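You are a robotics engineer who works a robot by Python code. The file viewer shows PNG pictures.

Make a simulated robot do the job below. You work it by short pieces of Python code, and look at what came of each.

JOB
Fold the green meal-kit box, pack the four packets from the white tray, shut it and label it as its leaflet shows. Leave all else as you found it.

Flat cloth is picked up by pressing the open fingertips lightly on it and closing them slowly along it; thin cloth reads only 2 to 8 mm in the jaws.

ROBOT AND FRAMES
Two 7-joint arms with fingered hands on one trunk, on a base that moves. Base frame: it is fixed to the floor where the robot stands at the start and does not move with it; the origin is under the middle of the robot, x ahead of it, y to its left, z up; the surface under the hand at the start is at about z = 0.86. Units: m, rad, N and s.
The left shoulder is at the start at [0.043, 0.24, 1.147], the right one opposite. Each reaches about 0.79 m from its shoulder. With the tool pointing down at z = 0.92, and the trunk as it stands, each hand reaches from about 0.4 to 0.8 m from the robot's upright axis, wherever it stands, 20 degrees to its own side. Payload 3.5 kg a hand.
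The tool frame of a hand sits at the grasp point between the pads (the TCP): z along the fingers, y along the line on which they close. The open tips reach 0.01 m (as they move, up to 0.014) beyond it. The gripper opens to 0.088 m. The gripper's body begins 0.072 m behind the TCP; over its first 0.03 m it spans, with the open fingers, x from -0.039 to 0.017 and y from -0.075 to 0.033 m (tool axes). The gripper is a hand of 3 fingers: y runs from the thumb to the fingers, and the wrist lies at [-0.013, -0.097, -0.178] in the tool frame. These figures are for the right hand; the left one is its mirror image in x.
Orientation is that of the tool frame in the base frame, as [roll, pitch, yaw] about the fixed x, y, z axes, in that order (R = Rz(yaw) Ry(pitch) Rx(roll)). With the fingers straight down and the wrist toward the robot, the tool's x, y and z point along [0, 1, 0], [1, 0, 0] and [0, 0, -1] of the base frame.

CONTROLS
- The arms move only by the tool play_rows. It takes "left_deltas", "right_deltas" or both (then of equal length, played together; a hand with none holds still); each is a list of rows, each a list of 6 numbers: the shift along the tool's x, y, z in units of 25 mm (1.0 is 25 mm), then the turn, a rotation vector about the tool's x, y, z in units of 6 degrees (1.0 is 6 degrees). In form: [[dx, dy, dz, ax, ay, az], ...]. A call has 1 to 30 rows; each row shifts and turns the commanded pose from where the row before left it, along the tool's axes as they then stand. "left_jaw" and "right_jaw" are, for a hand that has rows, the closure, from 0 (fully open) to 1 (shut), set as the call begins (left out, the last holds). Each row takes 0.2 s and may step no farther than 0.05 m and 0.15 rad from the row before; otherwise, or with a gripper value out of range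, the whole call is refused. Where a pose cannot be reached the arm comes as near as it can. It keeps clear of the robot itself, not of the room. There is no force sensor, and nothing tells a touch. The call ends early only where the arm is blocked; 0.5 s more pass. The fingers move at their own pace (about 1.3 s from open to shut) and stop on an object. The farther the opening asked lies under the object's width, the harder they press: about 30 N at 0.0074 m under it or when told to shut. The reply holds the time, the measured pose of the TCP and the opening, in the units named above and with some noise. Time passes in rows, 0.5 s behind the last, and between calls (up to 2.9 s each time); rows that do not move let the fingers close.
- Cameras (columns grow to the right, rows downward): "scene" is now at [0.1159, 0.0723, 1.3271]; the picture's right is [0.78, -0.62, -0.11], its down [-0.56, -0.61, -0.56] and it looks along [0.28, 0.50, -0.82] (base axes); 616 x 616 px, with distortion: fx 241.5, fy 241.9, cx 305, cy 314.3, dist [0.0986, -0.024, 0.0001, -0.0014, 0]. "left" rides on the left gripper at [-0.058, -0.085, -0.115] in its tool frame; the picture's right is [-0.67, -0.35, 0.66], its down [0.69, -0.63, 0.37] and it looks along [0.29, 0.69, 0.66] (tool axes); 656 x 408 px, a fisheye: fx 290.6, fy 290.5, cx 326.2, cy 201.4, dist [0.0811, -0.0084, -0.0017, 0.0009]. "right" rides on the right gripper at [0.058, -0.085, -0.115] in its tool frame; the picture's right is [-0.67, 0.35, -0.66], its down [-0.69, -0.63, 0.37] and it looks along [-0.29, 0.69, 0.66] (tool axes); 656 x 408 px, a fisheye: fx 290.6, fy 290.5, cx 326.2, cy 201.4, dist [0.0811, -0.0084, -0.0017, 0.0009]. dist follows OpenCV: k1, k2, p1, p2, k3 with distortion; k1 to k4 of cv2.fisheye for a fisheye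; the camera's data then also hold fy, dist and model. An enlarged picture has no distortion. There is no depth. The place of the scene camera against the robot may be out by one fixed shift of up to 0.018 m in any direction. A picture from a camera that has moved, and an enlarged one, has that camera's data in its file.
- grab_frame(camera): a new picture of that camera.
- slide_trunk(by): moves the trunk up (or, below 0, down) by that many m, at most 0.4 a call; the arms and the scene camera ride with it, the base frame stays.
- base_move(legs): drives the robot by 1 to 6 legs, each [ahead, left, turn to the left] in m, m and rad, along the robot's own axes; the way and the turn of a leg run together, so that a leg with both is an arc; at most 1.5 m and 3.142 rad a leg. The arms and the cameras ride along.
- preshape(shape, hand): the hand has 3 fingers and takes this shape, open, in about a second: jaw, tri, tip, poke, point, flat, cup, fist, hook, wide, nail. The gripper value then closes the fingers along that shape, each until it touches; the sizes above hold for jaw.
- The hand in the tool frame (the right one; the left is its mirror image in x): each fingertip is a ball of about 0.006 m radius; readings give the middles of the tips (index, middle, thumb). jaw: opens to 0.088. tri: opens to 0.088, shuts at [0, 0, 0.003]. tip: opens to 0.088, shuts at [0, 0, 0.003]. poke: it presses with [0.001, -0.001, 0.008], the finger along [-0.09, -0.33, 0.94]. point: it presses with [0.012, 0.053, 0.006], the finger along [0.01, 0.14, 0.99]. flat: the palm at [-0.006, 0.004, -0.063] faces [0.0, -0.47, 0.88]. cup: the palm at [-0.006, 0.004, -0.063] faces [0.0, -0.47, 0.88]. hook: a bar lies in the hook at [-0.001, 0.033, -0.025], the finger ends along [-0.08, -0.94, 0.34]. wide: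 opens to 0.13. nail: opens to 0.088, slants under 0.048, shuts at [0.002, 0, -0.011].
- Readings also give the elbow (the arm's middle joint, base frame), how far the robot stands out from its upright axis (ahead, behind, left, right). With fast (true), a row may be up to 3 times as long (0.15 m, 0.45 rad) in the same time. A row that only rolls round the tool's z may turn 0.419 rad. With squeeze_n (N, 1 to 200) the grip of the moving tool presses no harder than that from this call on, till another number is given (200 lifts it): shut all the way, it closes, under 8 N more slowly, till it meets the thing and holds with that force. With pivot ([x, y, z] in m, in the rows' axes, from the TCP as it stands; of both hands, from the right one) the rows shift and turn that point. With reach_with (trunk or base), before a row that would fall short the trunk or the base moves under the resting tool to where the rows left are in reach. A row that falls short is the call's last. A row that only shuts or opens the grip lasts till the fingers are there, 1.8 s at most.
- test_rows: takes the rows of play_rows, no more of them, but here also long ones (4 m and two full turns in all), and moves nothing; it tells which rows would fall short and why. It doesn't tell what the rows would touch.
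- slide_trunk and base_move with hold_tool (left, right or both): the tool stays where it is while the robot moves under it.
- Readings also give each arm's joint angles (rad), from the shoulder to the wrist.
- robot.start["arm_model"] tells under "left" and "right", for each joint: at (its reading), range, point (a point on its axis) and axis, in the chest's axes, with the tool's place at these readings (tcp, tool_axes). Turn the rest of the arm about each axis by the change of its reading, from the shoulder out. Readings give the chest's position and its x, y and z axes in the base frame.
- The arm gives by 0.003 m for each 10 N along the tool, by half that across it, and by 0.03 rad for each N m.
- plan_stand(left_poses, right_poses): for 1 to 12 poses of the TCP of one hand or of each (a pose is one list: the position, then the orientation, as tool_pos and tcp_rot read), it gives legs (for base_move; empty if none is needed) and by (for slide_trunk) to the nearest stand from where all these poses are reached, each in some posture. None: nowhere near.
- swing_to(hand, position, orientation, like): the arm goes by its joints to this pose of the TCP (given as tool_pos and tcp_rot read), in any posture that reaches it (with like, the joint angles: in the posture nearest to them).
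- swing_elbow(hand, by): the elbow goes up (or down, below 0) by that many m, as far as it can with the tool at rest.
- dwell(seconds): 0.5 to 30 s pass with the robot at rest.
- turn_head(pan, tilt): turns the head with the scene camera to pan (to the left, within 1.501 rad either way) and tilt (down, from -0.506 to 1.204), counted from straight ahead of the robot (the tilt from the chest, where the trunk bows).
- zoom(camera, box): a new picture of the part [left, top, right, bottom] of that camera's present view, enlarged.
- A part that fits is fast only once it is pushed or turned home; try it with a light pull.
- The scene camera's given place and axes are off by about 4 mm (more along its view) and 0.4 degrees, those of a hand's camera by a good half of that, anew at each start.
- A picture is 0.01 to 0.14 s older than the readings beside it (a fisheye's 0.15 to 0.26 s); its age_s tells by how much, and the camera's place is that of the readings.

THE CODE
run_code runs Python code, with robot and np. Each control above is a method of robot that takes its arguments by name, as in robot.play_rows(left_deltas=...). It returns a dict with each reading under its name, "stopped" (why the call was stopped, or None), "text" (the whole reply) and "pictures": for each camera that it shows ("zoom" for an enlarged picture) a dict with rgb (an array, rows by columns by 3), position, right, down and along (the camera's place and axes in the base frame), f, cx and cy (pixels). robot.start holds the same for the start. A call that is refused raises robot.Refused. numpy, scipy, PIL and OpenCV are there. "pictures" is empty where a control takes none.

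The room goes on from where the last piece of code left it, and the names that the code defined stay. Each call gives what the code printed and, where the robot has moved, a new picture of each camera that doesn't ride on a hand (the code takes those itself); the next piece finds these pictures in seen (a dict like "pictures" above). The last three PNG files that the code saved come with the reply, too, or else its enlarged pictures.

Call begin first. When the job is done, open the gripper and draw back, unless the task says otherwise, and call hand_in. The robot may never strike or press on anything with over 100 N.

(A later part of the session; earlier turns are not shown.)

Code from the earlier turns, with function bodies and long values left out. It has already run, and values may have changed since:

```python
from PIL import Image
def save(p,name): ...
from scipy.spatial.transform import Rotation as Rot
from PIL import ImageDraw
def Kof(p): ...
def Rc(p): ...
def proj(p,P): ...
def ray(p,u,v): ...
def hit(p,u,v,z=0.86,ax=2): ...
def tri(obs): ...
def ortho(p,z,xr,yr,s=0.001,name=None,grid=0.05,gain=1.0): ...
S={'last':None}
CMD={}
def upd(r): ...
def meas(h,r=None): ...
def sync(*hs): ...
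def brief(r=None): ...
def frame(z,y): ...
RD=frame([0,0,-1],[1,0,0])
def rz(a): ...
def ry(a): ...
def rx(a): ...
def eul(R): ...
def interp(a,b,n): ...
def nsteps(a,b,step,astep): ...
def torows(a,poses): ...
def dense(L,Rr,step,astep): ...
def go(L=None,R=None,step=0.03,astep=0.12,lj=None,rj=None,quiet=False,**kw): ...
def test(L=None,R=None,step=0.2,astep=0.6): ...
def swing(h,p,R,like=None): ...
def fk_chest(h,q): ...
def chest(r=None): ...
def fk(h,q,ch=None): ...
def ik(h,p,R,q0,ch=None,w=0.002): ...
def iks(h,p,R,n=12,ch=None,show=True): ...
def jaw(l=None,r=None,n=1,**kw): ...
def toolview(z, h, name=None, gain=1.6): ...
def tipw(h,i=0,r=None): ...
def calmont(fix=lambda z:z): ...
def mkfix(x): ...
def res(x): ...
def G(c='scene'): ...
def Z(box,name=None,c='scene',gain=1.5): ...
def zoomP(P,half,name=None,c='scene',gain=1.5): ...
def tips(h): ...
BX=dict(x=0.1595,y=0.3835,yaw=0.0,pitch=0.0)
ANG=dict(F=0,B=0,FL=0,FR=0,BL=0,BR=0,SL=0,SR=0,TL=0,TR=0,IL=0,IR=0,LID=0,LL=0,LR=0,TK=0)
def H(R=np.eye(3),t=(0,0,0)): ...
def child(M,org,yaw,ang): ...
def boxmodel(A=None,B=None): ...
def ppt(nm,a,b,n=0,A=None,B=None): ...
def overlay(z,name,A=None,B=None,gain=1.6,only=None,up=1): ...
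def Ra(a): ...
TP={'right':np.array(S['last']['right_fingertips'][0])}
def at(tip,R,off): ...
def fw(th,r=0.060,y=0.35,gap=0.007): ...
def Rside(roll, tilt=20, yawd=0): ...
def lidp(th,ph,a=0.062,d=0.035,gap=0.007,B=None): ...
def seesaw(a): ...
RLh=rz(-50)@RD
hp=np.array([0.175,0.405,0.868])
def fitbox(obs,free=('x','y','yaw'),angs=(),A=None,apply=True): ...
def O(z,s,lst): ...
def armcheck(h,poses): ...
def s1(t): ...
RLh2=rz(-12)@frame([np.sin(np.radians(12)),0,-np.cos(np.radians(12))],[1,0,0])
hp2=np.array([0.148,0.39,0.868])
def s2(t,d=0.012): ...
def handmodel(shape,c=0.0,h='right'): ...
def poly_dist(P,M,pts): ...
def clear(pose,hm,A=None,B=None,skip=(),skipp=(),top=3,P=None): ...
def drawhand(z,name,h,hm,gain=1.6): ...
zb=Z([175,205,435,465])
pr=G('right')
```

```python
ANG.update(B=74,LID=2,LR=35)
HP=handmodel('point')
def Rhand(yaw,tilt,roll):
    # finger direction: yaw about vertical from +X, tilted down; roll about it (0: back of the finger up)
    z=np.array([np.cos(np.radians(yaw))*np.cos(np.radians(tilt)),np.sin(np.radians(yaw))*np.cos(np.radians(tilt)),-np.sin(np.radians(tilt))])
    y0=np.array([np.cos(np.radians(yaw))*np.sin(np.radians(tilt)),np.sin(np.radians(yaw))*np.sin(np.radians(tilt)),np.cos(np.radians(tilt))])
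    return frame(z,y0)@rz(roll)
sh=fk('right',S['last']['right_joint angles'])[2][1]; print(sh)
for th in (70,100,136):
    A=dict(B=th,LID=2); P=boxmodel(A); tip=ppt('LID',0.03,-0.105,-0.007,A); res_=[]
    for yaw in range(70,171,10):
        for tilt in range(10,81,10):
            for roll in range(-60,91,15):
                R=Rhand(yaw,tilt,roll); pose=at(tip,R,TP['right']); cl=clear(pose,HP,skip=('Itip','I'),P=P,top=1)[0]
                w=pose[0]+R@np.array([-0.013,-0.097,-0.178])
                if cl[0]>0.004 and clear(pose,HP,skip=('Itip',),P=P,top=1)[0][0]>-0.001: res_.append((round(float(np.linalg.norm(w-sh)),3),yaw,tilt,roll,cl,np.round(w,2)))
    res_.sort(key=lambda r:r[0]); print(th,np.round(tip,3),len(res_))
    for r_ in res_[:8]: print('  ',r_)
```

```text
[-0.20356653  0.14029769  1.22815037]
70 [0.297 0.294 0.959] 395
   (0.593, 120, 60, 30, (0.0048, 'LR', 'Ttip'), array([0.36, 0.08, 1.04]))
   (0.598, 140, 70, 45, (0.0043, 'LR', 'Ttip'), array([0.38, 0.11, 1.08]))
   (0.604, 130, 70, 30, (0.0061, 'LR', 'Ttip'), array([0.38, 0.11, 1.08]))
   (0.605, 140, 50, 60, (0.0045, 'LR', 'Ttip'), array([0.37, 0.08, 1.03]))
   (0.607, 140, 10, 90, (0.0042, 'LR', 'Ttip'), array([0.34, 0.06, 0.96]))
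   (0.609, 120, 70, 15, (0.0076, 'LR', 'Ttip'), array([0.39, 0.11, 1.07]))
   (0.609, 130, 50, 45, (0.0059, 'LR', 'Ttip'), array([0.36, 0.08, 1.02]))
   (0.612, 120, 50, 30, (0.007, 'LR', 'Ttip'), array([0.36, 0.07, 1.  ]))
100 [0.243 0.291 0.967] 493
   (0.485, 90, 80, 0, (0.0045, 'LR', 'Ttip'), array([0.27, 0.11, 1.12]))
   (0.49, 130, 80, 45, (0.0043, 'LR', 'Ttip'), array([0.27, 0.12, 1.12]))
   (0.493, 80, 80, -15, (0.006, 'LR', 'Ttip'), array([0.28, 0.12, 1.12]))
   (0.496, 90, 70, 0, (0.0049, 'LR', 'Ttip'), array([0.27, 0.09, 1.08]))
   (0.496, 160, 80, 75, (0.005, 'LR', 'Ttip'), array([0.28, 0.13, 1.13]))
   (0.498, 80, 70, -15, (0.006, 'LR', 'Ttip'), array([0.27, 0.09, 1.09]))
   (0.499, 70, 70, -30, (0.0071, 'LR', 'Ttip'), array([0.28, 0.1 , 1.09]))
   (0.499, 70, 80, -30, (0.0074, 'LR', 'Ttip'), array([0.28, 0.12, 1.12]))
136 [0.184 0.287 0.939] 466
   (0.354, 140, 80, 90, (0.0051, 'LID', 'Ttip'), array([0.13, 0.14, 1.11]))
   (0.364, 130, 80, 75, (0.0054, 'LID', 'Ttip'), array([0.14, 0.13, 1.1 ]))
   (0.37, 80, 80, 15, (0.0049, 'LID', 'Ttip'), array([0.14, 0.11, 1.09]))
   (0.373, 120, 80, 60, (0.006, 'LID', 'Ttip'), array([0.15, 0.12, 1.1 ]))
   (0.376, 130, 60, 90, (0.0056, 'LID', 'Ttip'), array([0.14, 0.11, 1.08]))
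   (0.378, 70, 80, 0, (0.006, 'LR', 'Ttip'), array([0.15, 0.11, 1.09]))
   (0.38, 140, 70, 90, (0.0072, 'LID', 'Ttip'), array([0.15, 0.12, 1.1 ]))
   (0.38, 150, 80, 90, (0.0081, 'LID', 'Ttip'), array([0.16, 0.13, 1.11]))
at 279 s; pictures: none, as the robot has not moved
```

```python
go(R=[at([0.30,0.17,1.0],Rhand(105,45,35),TP['right'])],quiet=True)
r=upd(robot.base_move(legs=[[0.045,0,0]],hold_tool='left')); print(r['stopped'],r['robot x, y, heading']); cl=CMD['left']; sync('right'); brief(); print(tips('left'))
def s3(t,gap=0.007,v=-0.103):
    f=lambda a:np.interp(t,[70,100,136],a)
    return at(ppt('LID',0.03,v,-gap,dict(B=t,LID=2)),Rhand(f([122,112,105]),f([60,66,70]),f([22,14,22])),TP['right'])
for t in (70,80,90,100,110,120,130,138): print(t,clear(s3(t),HP,A=dict(B=t),skip=('Itip',)),clear(meas('left'),handmodel('jaw',1,'left'),A=dict(B=t),skipp=('base',),top=2))
armcheck('right',[s3(72,0.02,-0.2),s3(72,0.02),s3(100),s3(136)])
```

```text
None [-0.1944, 0.3832, -0.002]
l [0.1439 0.3899 0.874 ] err [-4.1 -0.1  6.5] aerr 0.008 w 0.004 z [ 0.2  -0.05 -0.98] y [ 0.96 -0.21  0.21] elb [-0.04  0.71  0.96] q [ 0.41  0.39 -1.12  2.16  0.3  -1.83  1.66]
r [0.3291 0.1292 0.9643] err [0. 0. 0.] aerr 0.000 w 0.0807 z [-0.18  0.68 -0.71] y [0.4  0.71 0.58] elb [0.06 0.02 1.06] q [ 0.77  0.53  0.12  0.76  2.47 -2.12 -0.45]
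[[0.1506, 0.3835, 0.8712], [0.1539, 0.3976, 0.8723], [0.1378, 0.392, 0.8706]]
70 [(0.0009, 'LID', 'I'), (0.0015, 'LR', 'I'), (0.0327, 'B', 'Ttip')] [(0.0038, 'table', 'Ttip'), (0.0151, 'F', 'wrist')]
80 [(0.002, 'LID', 'I'), (0.0033, 'LR', 'I'), (0.0332, 'B', 'Ttip')] [(0.0038, 'table', 'Ttip'), (0.0151, 'F', 'wrist')]
90 [(0.0032, 'LID', 'I'), (0.0052, 'LR', 'I'), (0.0334, 'B', 'I')] [(0.0038, 'table', 'Ttip'), (0.0151, 'F', 'wrist')]
100 [(0.0045, 'LID', 'I'), (0.007, 'LR', 'I'), (0.0334, 'B', 'I')] [(0.0038, 'table', 'Ttip'), (0.0151, 'F', 'wrist')]
110 [(0.0055, 'LID', 'I'), (0.0079, 'LR', 'I'), (0.0329, 'BR', 'M')] [(0.0038, 'table', 'Ttip'), (0.0151, 'F', 'wrist')]
120 [(0.0065, 'LID', 'I'), (0.0088, 'LR', 'I'), (0.0295, 'BR', 'M')] [(0.0038, 'table', 'Ttip'), (0.0151, 'F', 'wrist')]
130 [(0.0074, 'LID', 'I'), (0.0093, 'LR', 'Ttip'), (0.0278, 'BR', 'M')] [(0.0017, 'LID', 'M'), (0.0038, 'table', 'Ttip')]
138 [(0.0082, 'LID', 'I'), (0.0101, 'LR', 'Ttip'), (0.0273, 'BR', 'M')] [(-0.0235, 'TK', 'wrist'), (-0.0137, 'LID', 'palm')]
[0.329 0.156 0.931] e 0.0076 q [ 1.14  0.46 -0.12  0.19  2.4  -2.41 -0.92] elb [0.13 0.07 1.14] wr [ 0.388 -0.     1.043] [0.374 0.048 1.019]
[0.323 0.253 0.931] e 0.0001 q [ 1.    0.34 -0.15  0.57  2.33 -2.21 -0.77] elb [0.11 0.09 1.09] wr [0.391 0.095 1.038] [0.377 0.143 1.015]
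[0.26  0.247 0.945] e 0.0000 q [ 0.65  0.43 -0.16  1.33  2.29 -2.08 -0.5 ] elb [0.03 0.04 1.02] wr [0.31  0.093 1.068] [0.3   0.14  1.041]
[0.189 0.238 0.921] e 0.0000 q [ 0.31  0.42 -0.08  1.81  2.01 -1.93 -0.29] elb [-0.06  0.03  0.96] wr [0.204 0.087 1.056] [0.204 0.133 1.025]
at 283 s; pictures: scene
```

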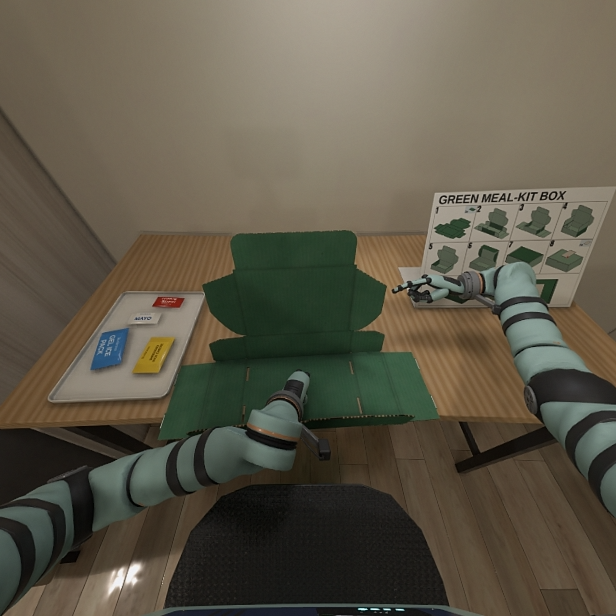

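```python
RLh3=rz(-12)@frame([np.sin(np.radians(18)),0,-np.cos(np.radians(18))],[1,0,0])
print(clear((meas('left')[0],RLh3),handmodel('jaw',1,'left'),A=dict(B=133),skipp=('base',)))
go(L=[(CMD['left'][0]+[0,0,0.0005],RLh3)],astep=0.03,quiet=True)
go(R=[at([0.335,0.23,0.97],Rhand(108,50,30),TP['right']),s3(72,0.018)],step=0.012,astep=0.06)
zb=Z([175,225,435,485]); overlay(zb,'o1.png',up=1.5)
save(G('right'),'r.png')
```

```text
[(-0.0, 'LID', 'M'), (0.0032, 'table', 'Ttip'), (0.0084, 'F', 'palm')]
l [0.1436 0.3898 0.8755] err [-4.4 -0.2  7.5] aerr 0.008 w 0.0036 z [ 0.3  -0.07 -0.95] y [ 0.93 -0.2   0.31] elb [-0.05  0.71  0.96] q [ 0.4   0.42 -1.18  2.17  0.14 -1.77  1.7 ]
r [0.3226 0.2549 0.932 ] err [1.5 2.  0.9] aerr 0.003 w 0.0807 z [-0.26  0.42 -0.87] y [-0.11  0.88  0.46] elb [0.1  0.09 1.07] q [ 0.96  0.32 -0.07  0.66  2.29 -2.26 -0.7 ]
at 287 s; pictures: scene, o1.png, r.png
```

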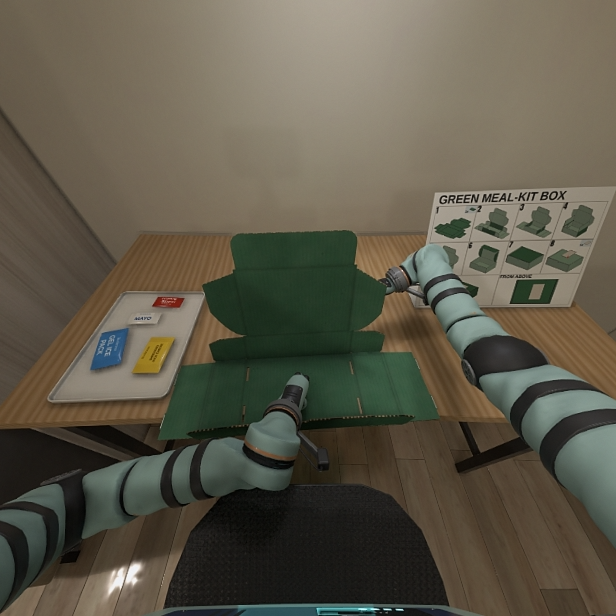

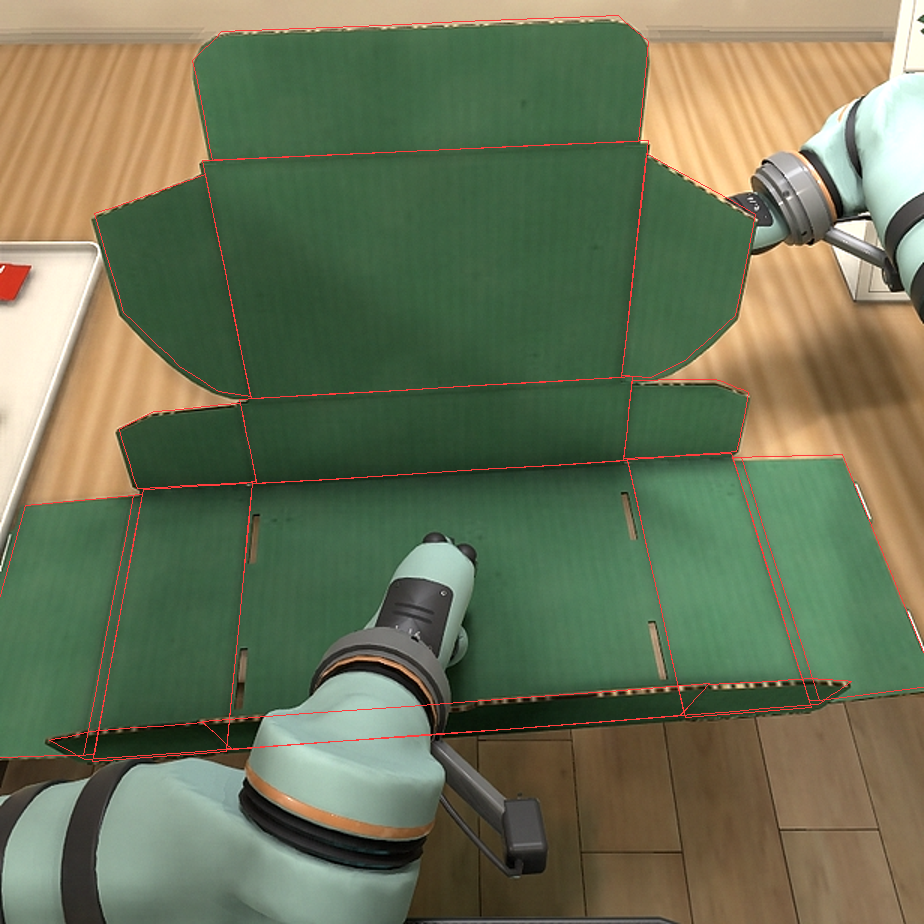

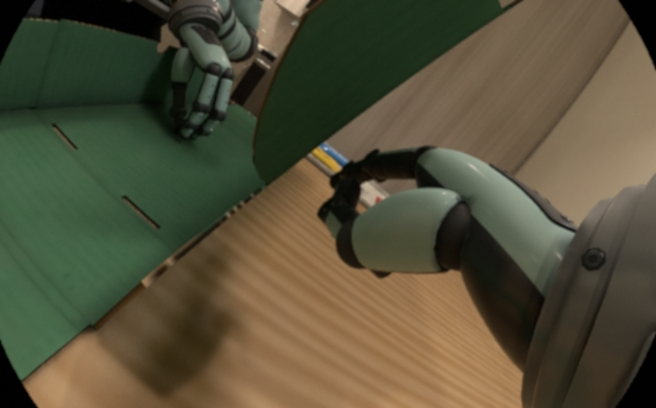

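```python
go(R=[s3(t) for t in (76,85,95,105,115,122,128,133)],step=0.007,astep=0.05)
zb=Z([175,255,435,515]); overlay(zb,'o1.png',A=dict(B=133),up=1.5)
pr=G('right'); overlay(pr,'r.png',A=dict(B=133),up=1.5)
go(R=[s3(t) for t in (128,120,110,100,90,80,74)],step=0.008,astep=0.05,quiet=True)
zb=Z([175,255,435,515]); overlay(zb,'o2.png',A=dict(B=86),up=1.5)
```

```text
l [0.1441 0.3902 0.8756] err [-3.9  0.2  7.6] aerr 0.008 w 0.0026 z [ 0.3  -0.07 -0.95] y [ 0.93 -0.2   0.31] elb [-0.05  0.72  0.96] q [ 0.4   0.42 -1.18  2.17  0.14 -1.77  1.7 ]
r [0.1942 0.24   0.9237] err [ 0.4  1.2 -1. ] aerr 0.006 w 0.0807 z [-0.09  0.34 -0.94] y [0.12 0.94 0.33] elb [-0.05  0.04  0.96] q [ 0.32  0.37 -0.03  1.79  2.05 -2.02 -0.27]
at 297 s; pictures: scene, o1.png, r.png, o2.png
```

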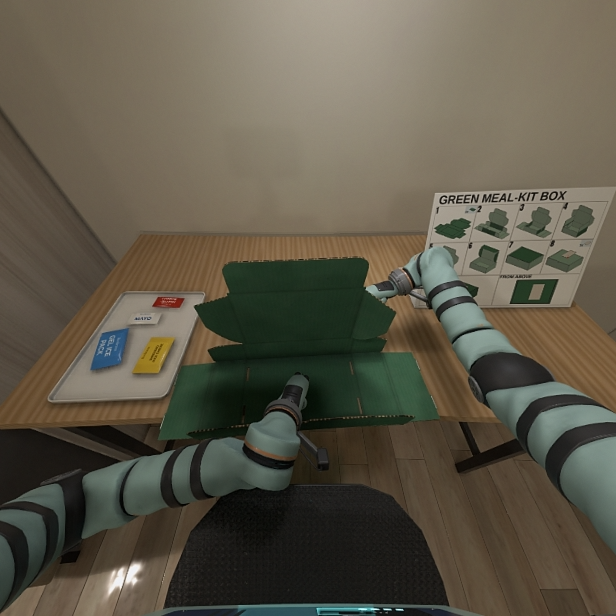

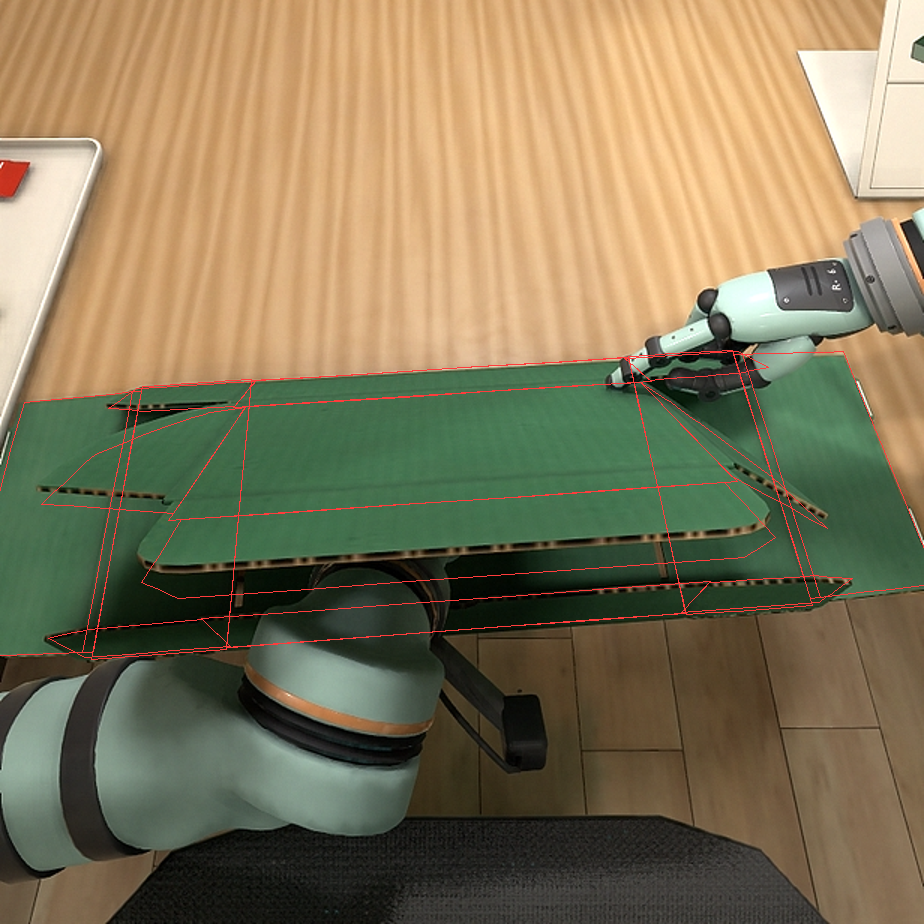

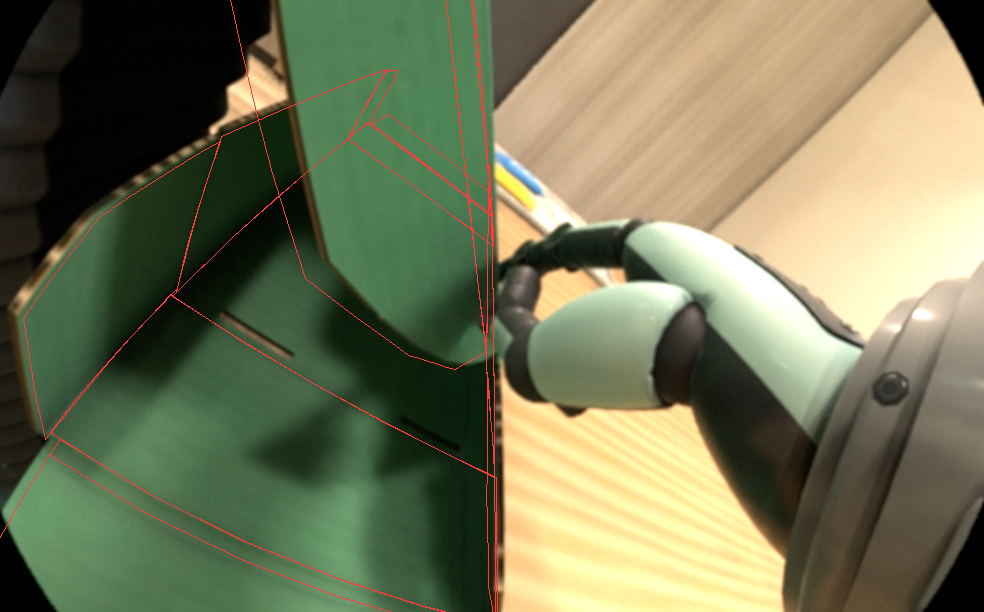

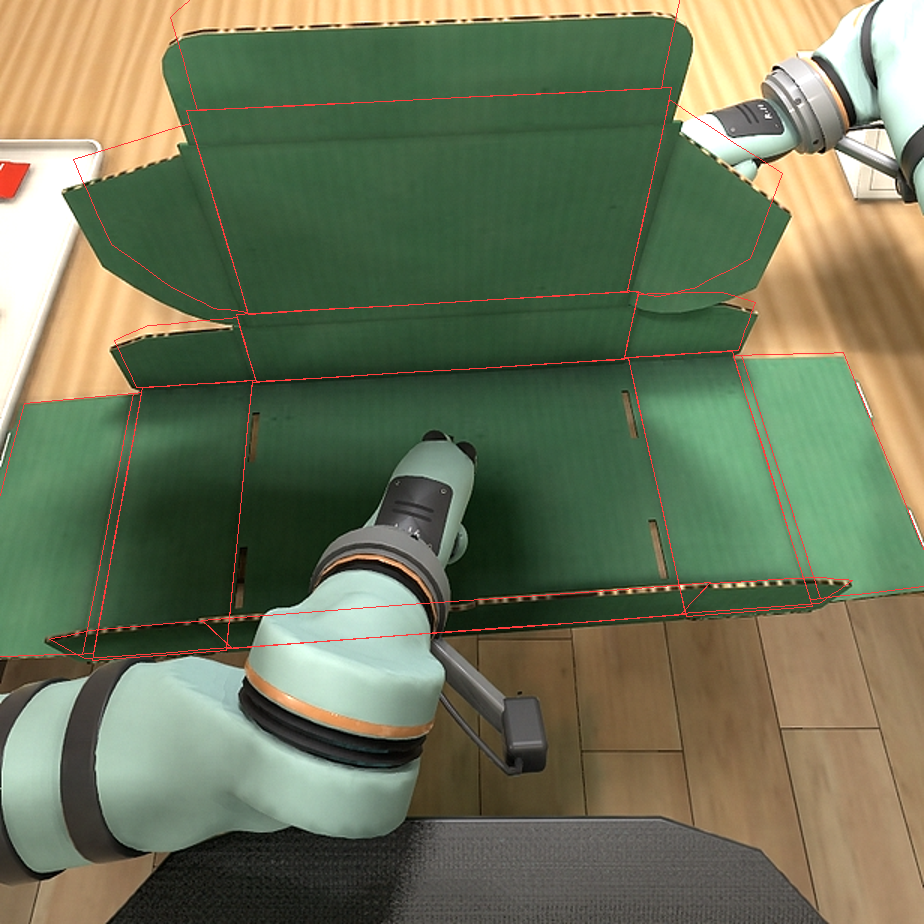

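```python
go(R=[s3(74,0.02),at([0.335,0.23,0.97],Rhand(108,50,30),TP['right']),at([0.30,0.15,1.04],Rhand(95,60,20),TP['right']),([0.2,0.12,1.12],rz(30)@RD)],step=0.02,astep=0.1,quiet=True)
upd(robot.preshape(shape='jaw',hand='right')); jaw(r=0.45)
fitbox(O(zb,1.5,[('base',0.0635,-0.1275,625,391),('base',0.0285,-0.1275,634,437),('base',-0.0285,-0.1275,653,520),('base',0.0635,0.1275,256,413),('base',-0.0285,0.1275,243,548),('LID',0.169,-0.1225,682,122),('LID',0.169,0.1225,178,143),('LR',0.065,0.14,791,214),('LL',0.065,-0.14,63,190),('F',0.074,0.13,708,581),('BL',0.082,-0.056,111,349),('BR',0.082,0.056,757,311)]),angs=('B','LID','LR','F'),A=dict(B=91))
def flap_pose(side,ang,a=0.112,d=0.038,extra=0):
    nm='LR' if side=='R' else 'LL'; s=-1 if side=='R' else 1
    M=boxmodel({nm:ang})[nm][0]; p=(M@np.array([d,-s*a,0,1]))[:3]
    R=frame([0,0,-1],-M[:3,2]); return p+R[:,1]*0.003,rz(extra)@R
ps=[flap_pose('R',t) for t in (ANG['LR'],0,-40)]
armcheck('right',[(ps[0][0]+[0,0,0.08],ps[0][1])]+ps)
for t,p in zip((ANG['LR'],0,-40),ps): print(clear(p,handmodel('jaw',0.45),A=dict(LR=t)))
```

```text
{'x': 0.1599, 'y': 0.3917, 'yaw': 3.5133} {'B': 90.7, 'LID': 2.7, 'LR': 36.3, 'F': 86.8} res mm [ 0.8 -0.4  1.4 -0.2  0.6  0.2 -0.4 -0.1 -0.1 -0.2 -0.5 -0.4 -0.   1.
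 -0.7 -0.4 -0.5 -0.  -0.7  0.2  0.1 -0.4  0.1  0.5]
[0.229 0.241 1.127] e 0.0001 q [ 1.66  0.97 -1.26  2.17  2.12 -2.37  2.95] elb [ 0.11 -0.    1.31] wr [0.14  0.282 1.305] [0.168 0.265 1.261]
[0.229 0.241 1.047] e 0.0000 q [ 1.51  0.91 -1.37  2.19  1.85 -2.27  2.95] elb [ 0.12 -0.    1.26] wr [0.14  0.283 1.225] [0.168 0.265 1.181]
[0.252 0.237 1.049] e 0.0001 q [ 1.29  1.08 -1.16  2.22  1.41 -1.7   1.9 ] elb [ 0.08 -0.06  1.23] wr [0.156 0.218 1.227] [0.189 0.22  1.183]
[0.275 0.249 1.05 ] e 0.0001 q [ 1.11  1.08 -0.93  2.    1.59 -1.27  0.76] elb [ 0.06 -0.07  1.2 ] wr [0.213 0.173 1.228] [0.237 0.196 1.184]
[(0.0206, 'LR', 'Ttip'), (0.0237, 'TK', 'palm'), (0.0255, 'LID', 'tbase')]
[(0.0206, 'LR', 'Ttip'), (0.0272, 'LID', 'tbase'), (0.028, 'TK', 'palm')]
[(0.0206, 'LR', 'Ttip'), (0.0299, 'LID', 'tbase'), (0.0303, 'TK', 'palm')]
at 305 s; pictures: scene
```

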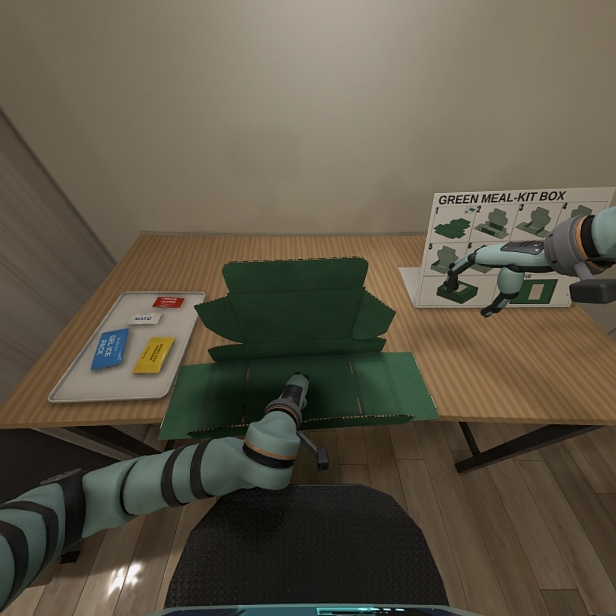

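```python
p0=flap_pose('R',36,extra=33); print(clear(p0,handmodel('jaw',0.45)))
test(R=[(p0[0]+[0,-0.03,0.07],p0[1]),(p0[0]+[0,0,0.06],p0[1]),p0])
go(R=[(p0[0]+[0,-0.03,0.07],p0[1]),(p0[0]+[0,0,0.06],p0[1])],quiet=True)
go(R=[p0],step=0.012)
zoomP(p0[0],55,'z1.png'); save(G('right'),'r.png')
```

```text
[(0.0155, 'LR', 'Ttip'), (0.0214, 'LID', 'I'), (0.0229, 'TK', 'palm')]
every row is in reach
right fingertips at the last pose, as now bent (base frame): [[0.26, 0.246, 1.044], [0.26, 0.232, 1.044], [0.199, 0.241, 1.045]]
l [0.1434 0.391  0.8755] err [-4.6  1.   7.5] aerr 0.005 w 0.0023 z [ 0.3  -0.07 -0.95] y [ 0.93 -0.2   0.31] elb [-0.05  0.71  0.96] q [ 0.4   0.42 -1.18  2.17  0.13 -1.76  1.7 ]
r [0.2301 0.2404 1.0451] err [ 1.3 -0.2 -2.4] aerr 0.007 w 0.048 z [-0.  0. -1.] y [ 1.    0.01 -0.  ] elb [ 0.07 -0.04  1.15] q [ 0.98  0.92 -0.8   2.29  1.5  -2.13  2.02]
at 309 s; pictures: scene, z1.png, r.png
```

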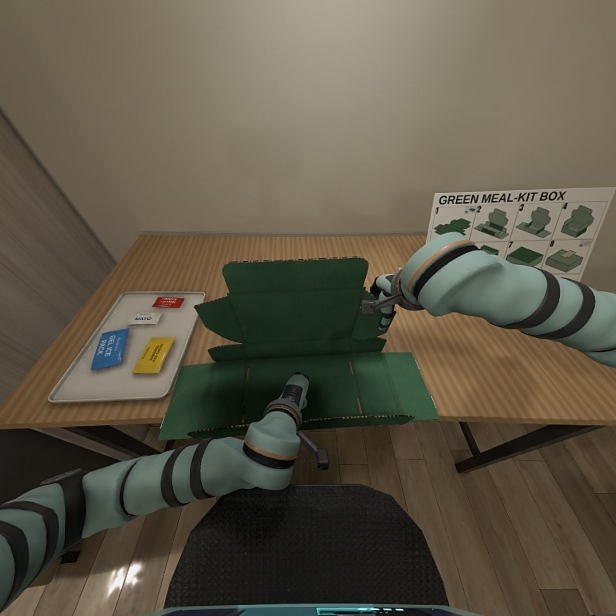

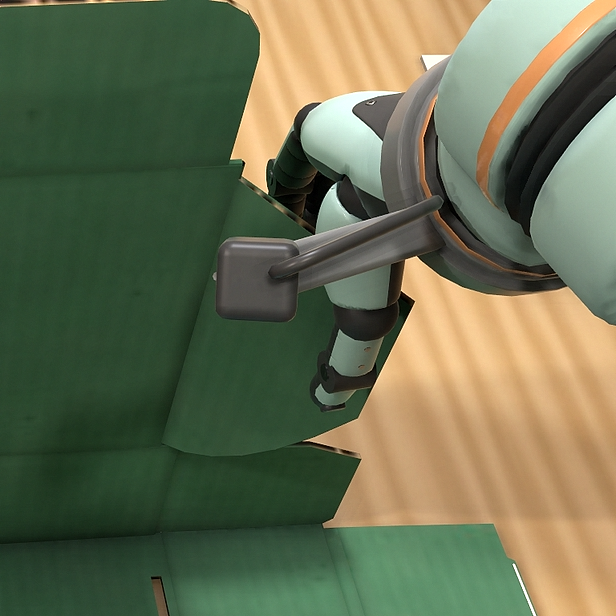

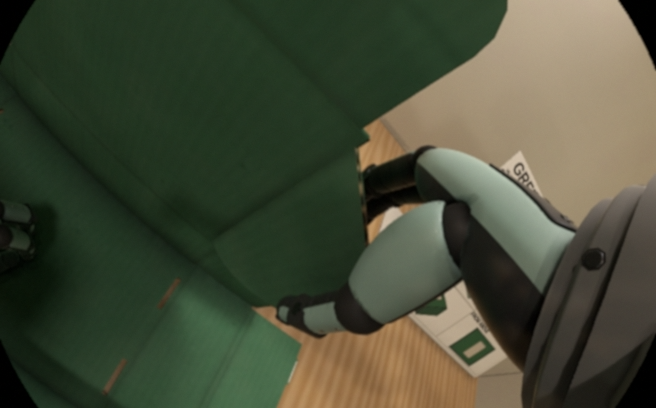

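```python
jaw(r=1.0,squeeze_n=15); print(S['last']['right_width'],S['last']['right_fingertips'])
go(R=[flap_pose('R',t,extra=e) for t,e in [(20,25),(5,18),(-10,15),(-25,15),(-35,15)]],step=0.006,astep=0.08)
print(S['last']['right_width'],S['last']['right_fingertips'])
zb=Z([175,255,435,515]); overlay(zb,'o2.png',A=dict(LR=-35),up=1.5)
pr=G('right'); overlay(pr,'r.png',A=dict(LR=-35),up=1.5)
```

```text
0.001 [[0.0088, 0.0054, 0.0033], [-0.0093, 0.0005, 0.0009], [0.0011, -0.0083, 0.0028]]
l [0.145  0.3903 0.8759] err [-3.   0.3  7.9] aerr 0.006 w 0.0022 z [ 0.3  -0.07 -0.95] y [ 0.93 -0.2   0.31] elb [-0.05  0.71  0.96] q [ 0.4   0.42 -1.18  2.17  0.14 -1.77  1.7 ]
r [0.2744 0.2472 1.0496] err [ 1.8  0.8 -0.5] aerr 0.008 w 0.0006 z [ 0.01  0.   -1.  ] y [0.59 0.81 0.01] elb [ 0.06 -0.04  1.12] q [ 0.86  0.86 -0.53  1.95  1.72 -1.61  0.52]
0.0006 [[0.0076, 0.004, 0.0034], [-0.0086, 0.0001, 0.0014], [0.0018, -0.0082, 0.0018]]
at 315 s; pictures: scene, o2.png, r.png
```

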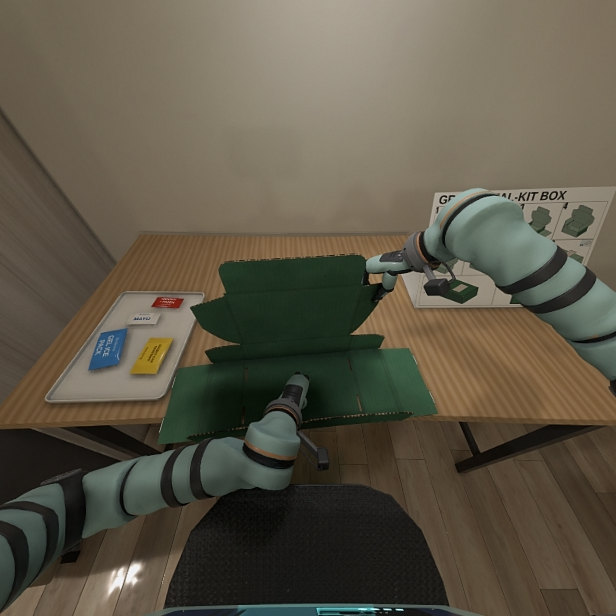

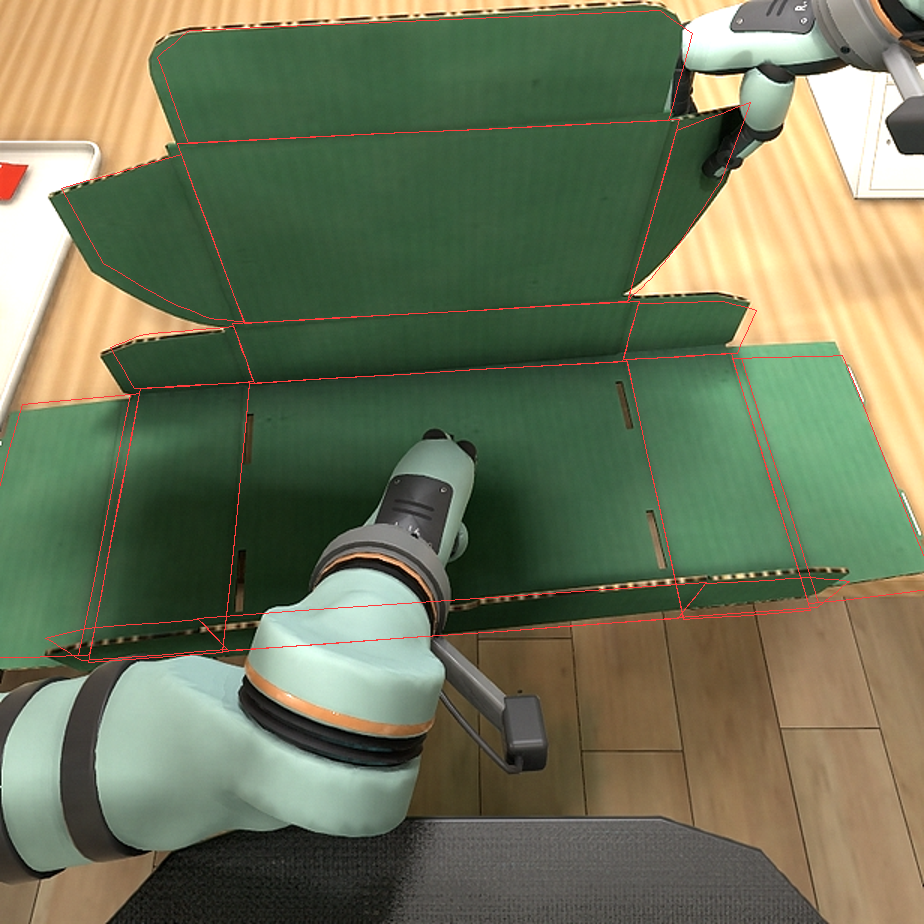

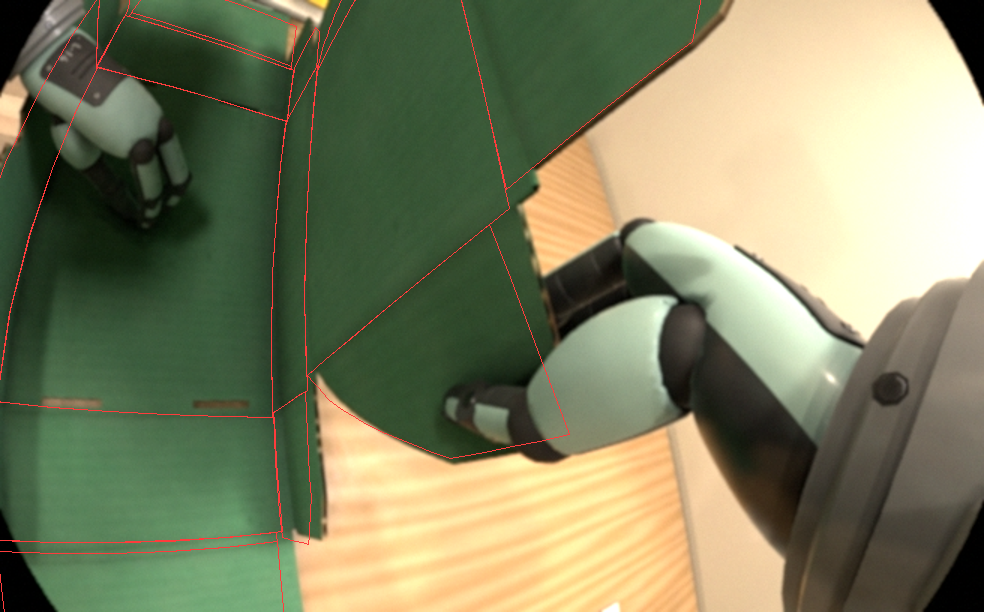

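```python
go(R=[flap_pose('R',t,extra=e) for t,e in [(-20,12),(-5,8)]],step=0.006,astep=0.08,quiet=True)
jaw(r=0.35,squeeze_n=200)
zb=Z([175,255,435,515]); overlay(zb,'o2.png',A=dict(LR=0),up=1.5)
pr=G('right'); overlay(pr,'r.png',A=dict(LR=0),up=1.5)
```

```text
at 319 s; pictures: scene, o2.png, r.png
```

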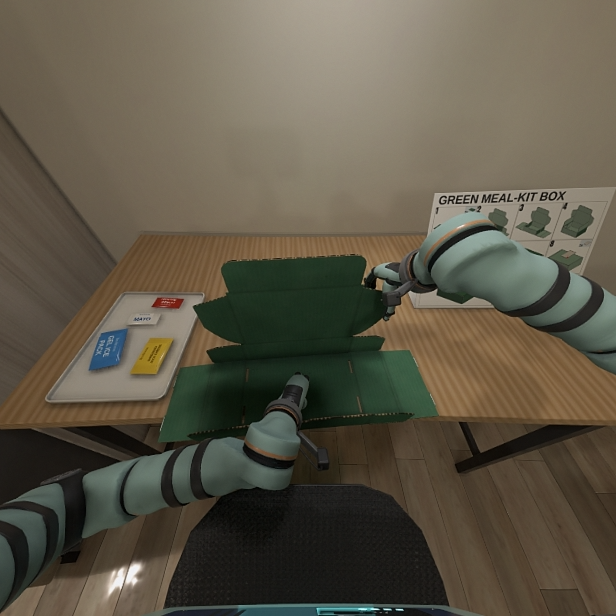

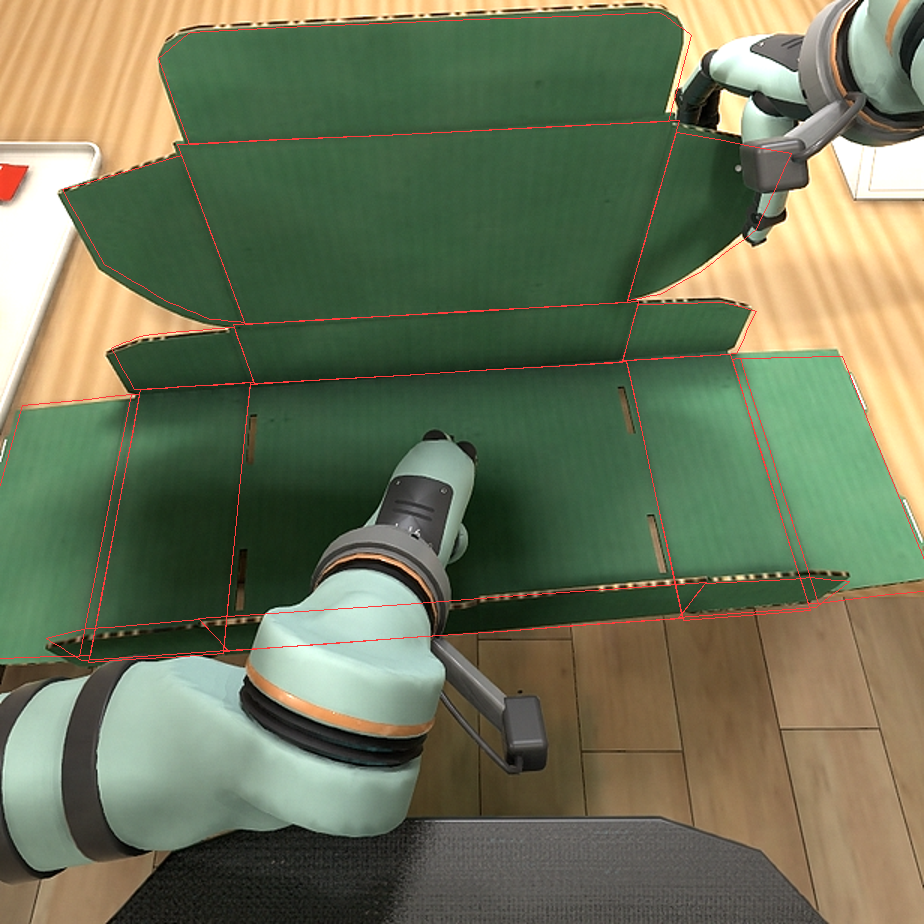

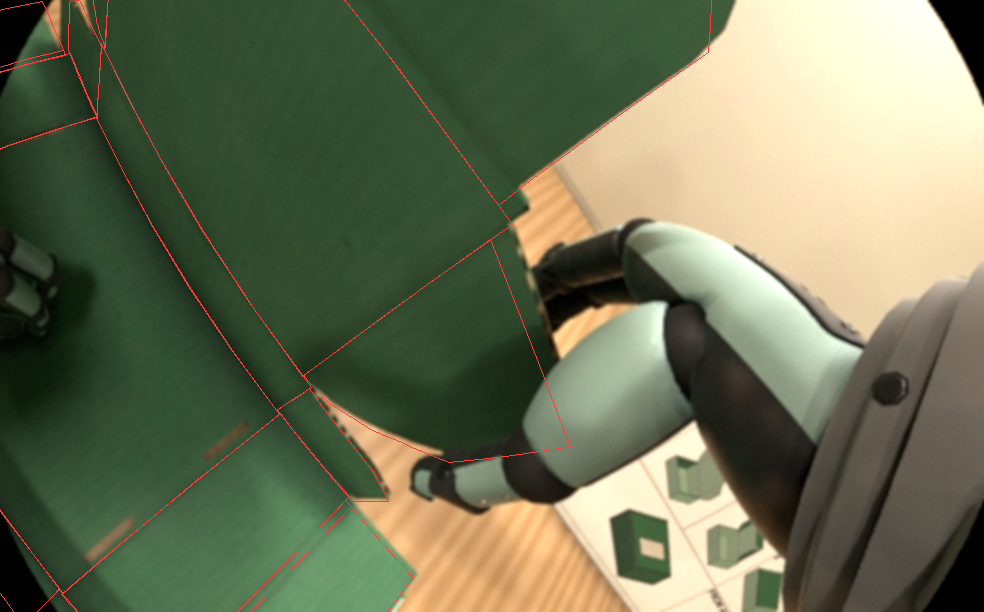

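```python
ANG['LR']=-3; BX.update(x=0.1603,y=0.392,yaw=4.2)
p,R=CMD['right']; go(R=[(p+[0,-0.01,0.06],R),(p+[-0.07,-0.04,0.06],R)],quiet=True); jaw(r=0.97)
HJ1=handmodel('jaw',1)
def s4(t): 
    R=rz(35)@ry(-(45+0.5*(90-t)*0))@RD
    return at(ppt('LID',0.07,-0.09,0.008,dict(B=t)),R,np.array([0,0.002,0.003]))
for t in (95,80,60): print(clear(s4(t),HJ1,A=dict(B=min(t,91))))
armcheck('right',[s4(100),s4(55)])
go(R=[s4(102)],step=0.015,quiet=True)
go(R=[s4(t) for t in (90,80,70,62)],step=0.008)
zb=Z([175,235,435,495]); overlay(zb,'o1.png',A=dict(B=62),up=1.5)
go(R=[s4(t) for t in (70,80,90,100)],step=0.008,quiet=True)
zb=Z([175,235,435,495]); overlay(zb,'o2.png',A=dict(B=86),up=1.5)
```

```text
[(0.0043, 'LID', 'M'), (0.0164, 'LR', 'M'), (0.0373, 'TK', 'M')]
[(-0.0041, 'LID', 'Mtip'), (0.015, 'LR', 'M'), (0.0423, 'TK', 'M')]
[(-0.0033, 'LID', 'Mtip'), (0.0182, 'LR', 'M'), (0.057, 'B', 'Ttip')]
[0.215 0.304 1.003] e 0.0001 q [ 0.26  0.8  -0.71  2.33  0.01 -0.7   1.07] elb [-0.09 -0.06  1.01] wr [0.063 0.182 1.06 ] [0.107 0.213 1.053]
[0.324 0.312 0.988] e 0.0000 q [ 0.53  0.73 -0.75  1.92  0.06 -0.5   1.04] elb [-0.01 -0.03  1.03] wr [0.172 0.19  1.045] [0.217 0.221 1.037]
l [0.1447 0.3901 0.8759] err [-3.3  0.1  7.9] aerr 0.006 w 0.0013 z [ 0.3  -0.07 -0.95] y [ 0.93 -0.2   0.31] elb [-0.05  0.71  0.96] q [ 0.4   0.42 -1.18  2.17  0.14 -1.76  1.7 ]
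r [0.2758 0.205  1.0248] err [ -32.7 -105.8   29.2] aerr 0.613 w 0.0018 z [ 0.19  0.1  -0.98] y [0.91 0.36 0.21] elb [-0.03  0.07  0.97] q [ 0.44  0.27 -0.01  2.18  1.12 -2.    0.7 ]
at 332 s; pictures: scene, o1.png, o2.png
```

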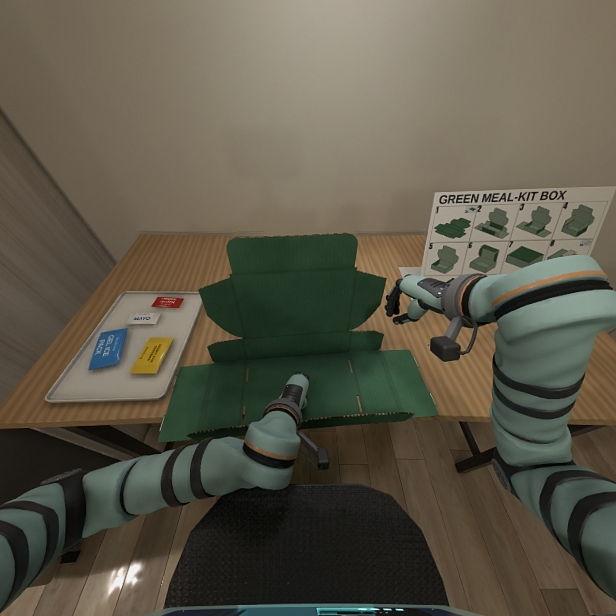

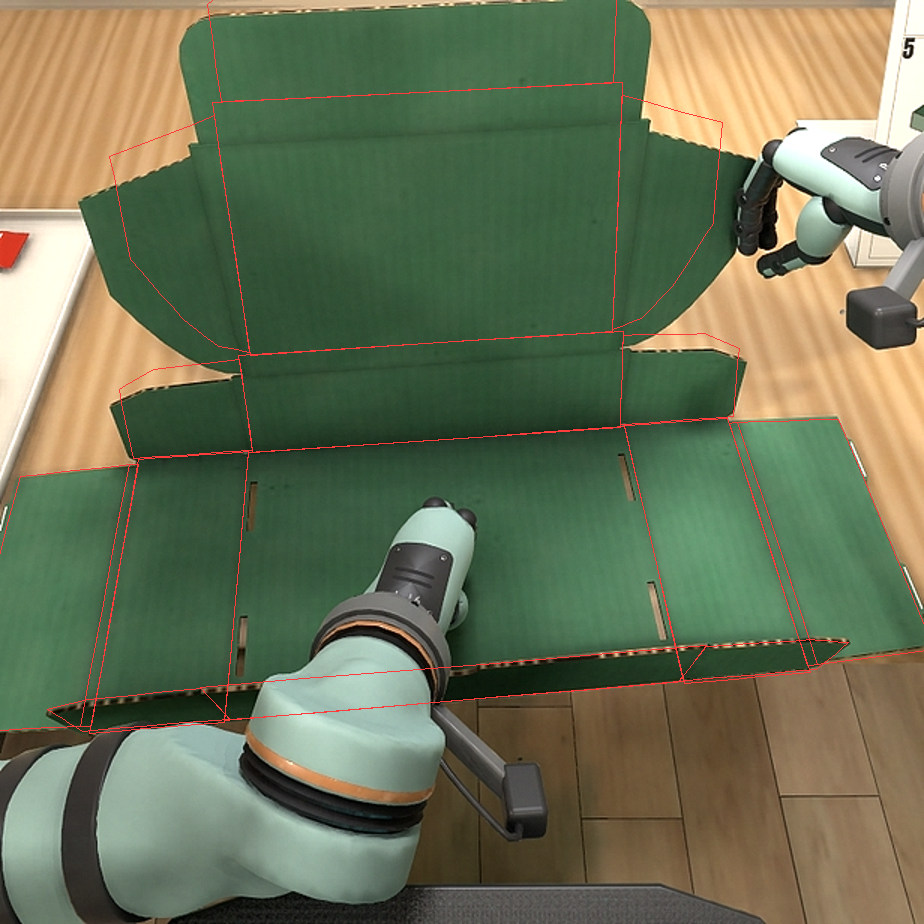

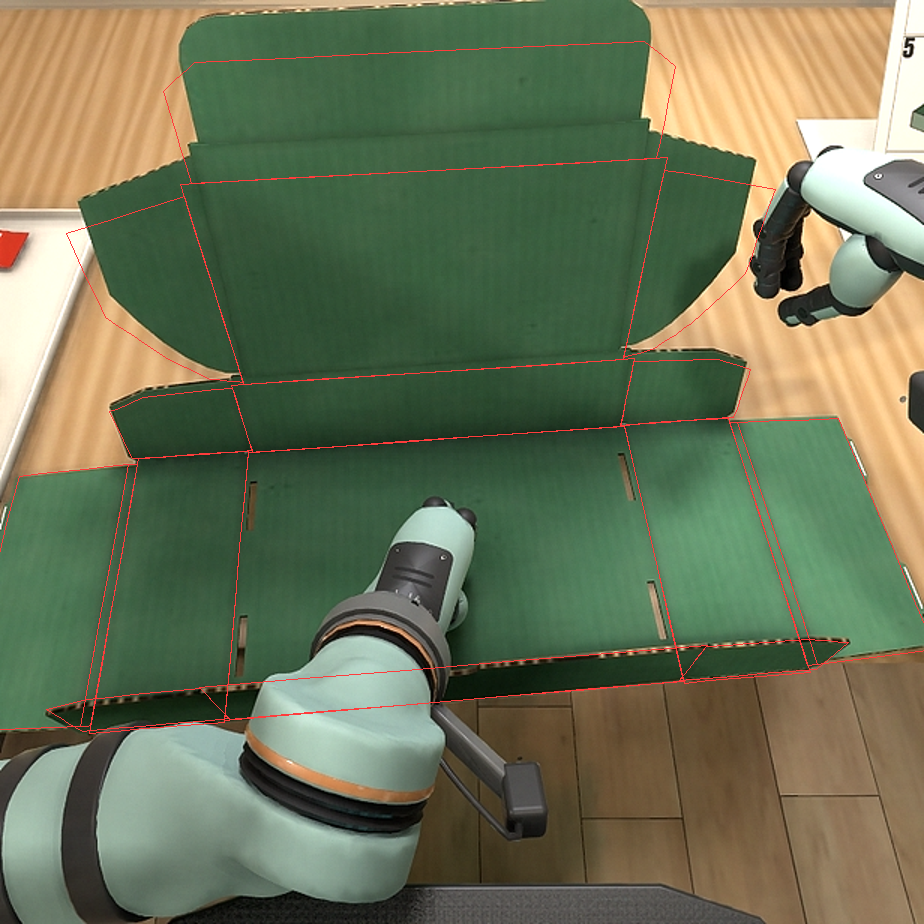

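```python
print(S['last']['text'])
sync('right')
class Off(Exception): pass
def go(L=None,R=None,step=0.03,astep=0.12,lj=None,rj=None,quiet=False,tol=0.02,**kw):
    out=dense(L,R,step,astep); n=len(next(iter(out.values())))
    for i in range(0,n,30):
        a=dict(kw)
        for h in out: a[h+'_deltas']=torows(CMD[h],out[h][i:i+30])
        if lj is not None: a['left_jaw']=lj
        if rj is not None: a['right_jaw']=rj
        r=upd(robot.play_rows(**a))
        for h in out: CMD[h]=out[h][i:i+30][-1]
        extra=[l for l in r['text'].split('\n') if not l.split(':')[0] in r or l.startswith('stopped')]
        if extra: print('NOTE',extra)
        bad=[h for h in out if np.linalg.norm(meas(h)[0]-CMD[h][0])>tol or Rot.from_matrix(meas(h)[1]@CMD[h][1].T).magnitude()>0.12]
        if r['stopped'] or bad or any('short' in e for e in extra):
            brief(r); sync(*out.keys()); raise Off(str(r['stopped'])+str(bad))
    if not quiet: brief(r)
    return True
fitbox(O(zb,1.5,[('base',0.0635,-0.1275,622,454),('base',0.0285,-0.1275,631,500),('base',-0.0285,-0.1275,651,581),('base',0.0635,0.1275,253,482),('base',-0.0285,0.1275,243,617),('LID',0.169,-0.1225,649,119),('LID',0.169,0.1225,190,144),('LR',0.065,0.14,755,158),('LL',0.065,-0.14,79,201),('F',0.074,0.13,706,645),('BL',0.082,-0.056,111,407),('BR',0.082,0.056,745,361)]),angs=('B','LID','LR','F'),A=dict(B=80))
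```

```text
t: 331.9
left_tool_pos: [0.1449, 0.3901, 0.8754]
left_tcp_rot: [2.826, 0.006, 1.362]
left_width: 0.0038
left_shape: jaw
left_fingertips: [[-0.0048, 0.0071, 0.0044], [0.0096, 0.0076, 0.0033], [0.0002, -0.0078, 0.0013]]
left_joint angles: [0.403, 0.421, -1.182, 2.169, 0.136, -1.765, 1.7]
left_elbow: [-0.0452, 0.7126, 0.9614]
right_tool_pos: [0.1988, 0.2263, 1.0768]
right_tcp_rot: [2.929, -0.027, 1.952]
right_width: 0.0018
right_shape: jaw
right_fingertips: [[0.0051, 0.0072, 0.0029], [-0.0091, 0.0072, 0.0041], [0.0, -0.0077, 0.0033]]
right_joint angles: [0.482, 0.347, -0.073, 2.499, 1.466, -2.454, 1.253]
right_elbow: [-0.0076, 0.0567, 0.9798]
right joints allow a turn about the tool's z of: [0.175, -5.236]
trunk travel left (down, up): [-0.303, 0.151]
robot x, y, heading: [-0.1946, 0.3832, -0.002]
stands out: [0.435, 0.251, 0.393, 0.389]
chest position: [-0.2073, 0.3828, 1.2277]
chest axes: [[0.998, -0.0017, -0.0637], [0.0017, 1.0, 0.0006], [0.0637, -0.0007, 0.998]]
head pan, tilt: [-0.002, 0.799]
{'x': 0.161, 'y': 0.3924, 'yaw': 4.546} {'B': 79.8, 'LID': -0.4, 'LR': -1.3, 'F': 85.4} res mm [ 0.1 -0.3  1.2 -0.4  0.6  0.7 -0.4 -0.1 -0.5 -0.2 -0.2  0.1 -1.   0.5
  0.2 -0.2 -0.8 -1.2  0.7 -0.2 -0.7 -0.4  0.9 -0. ]
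at 332 s; pictures: none, as the robot has not moved
```

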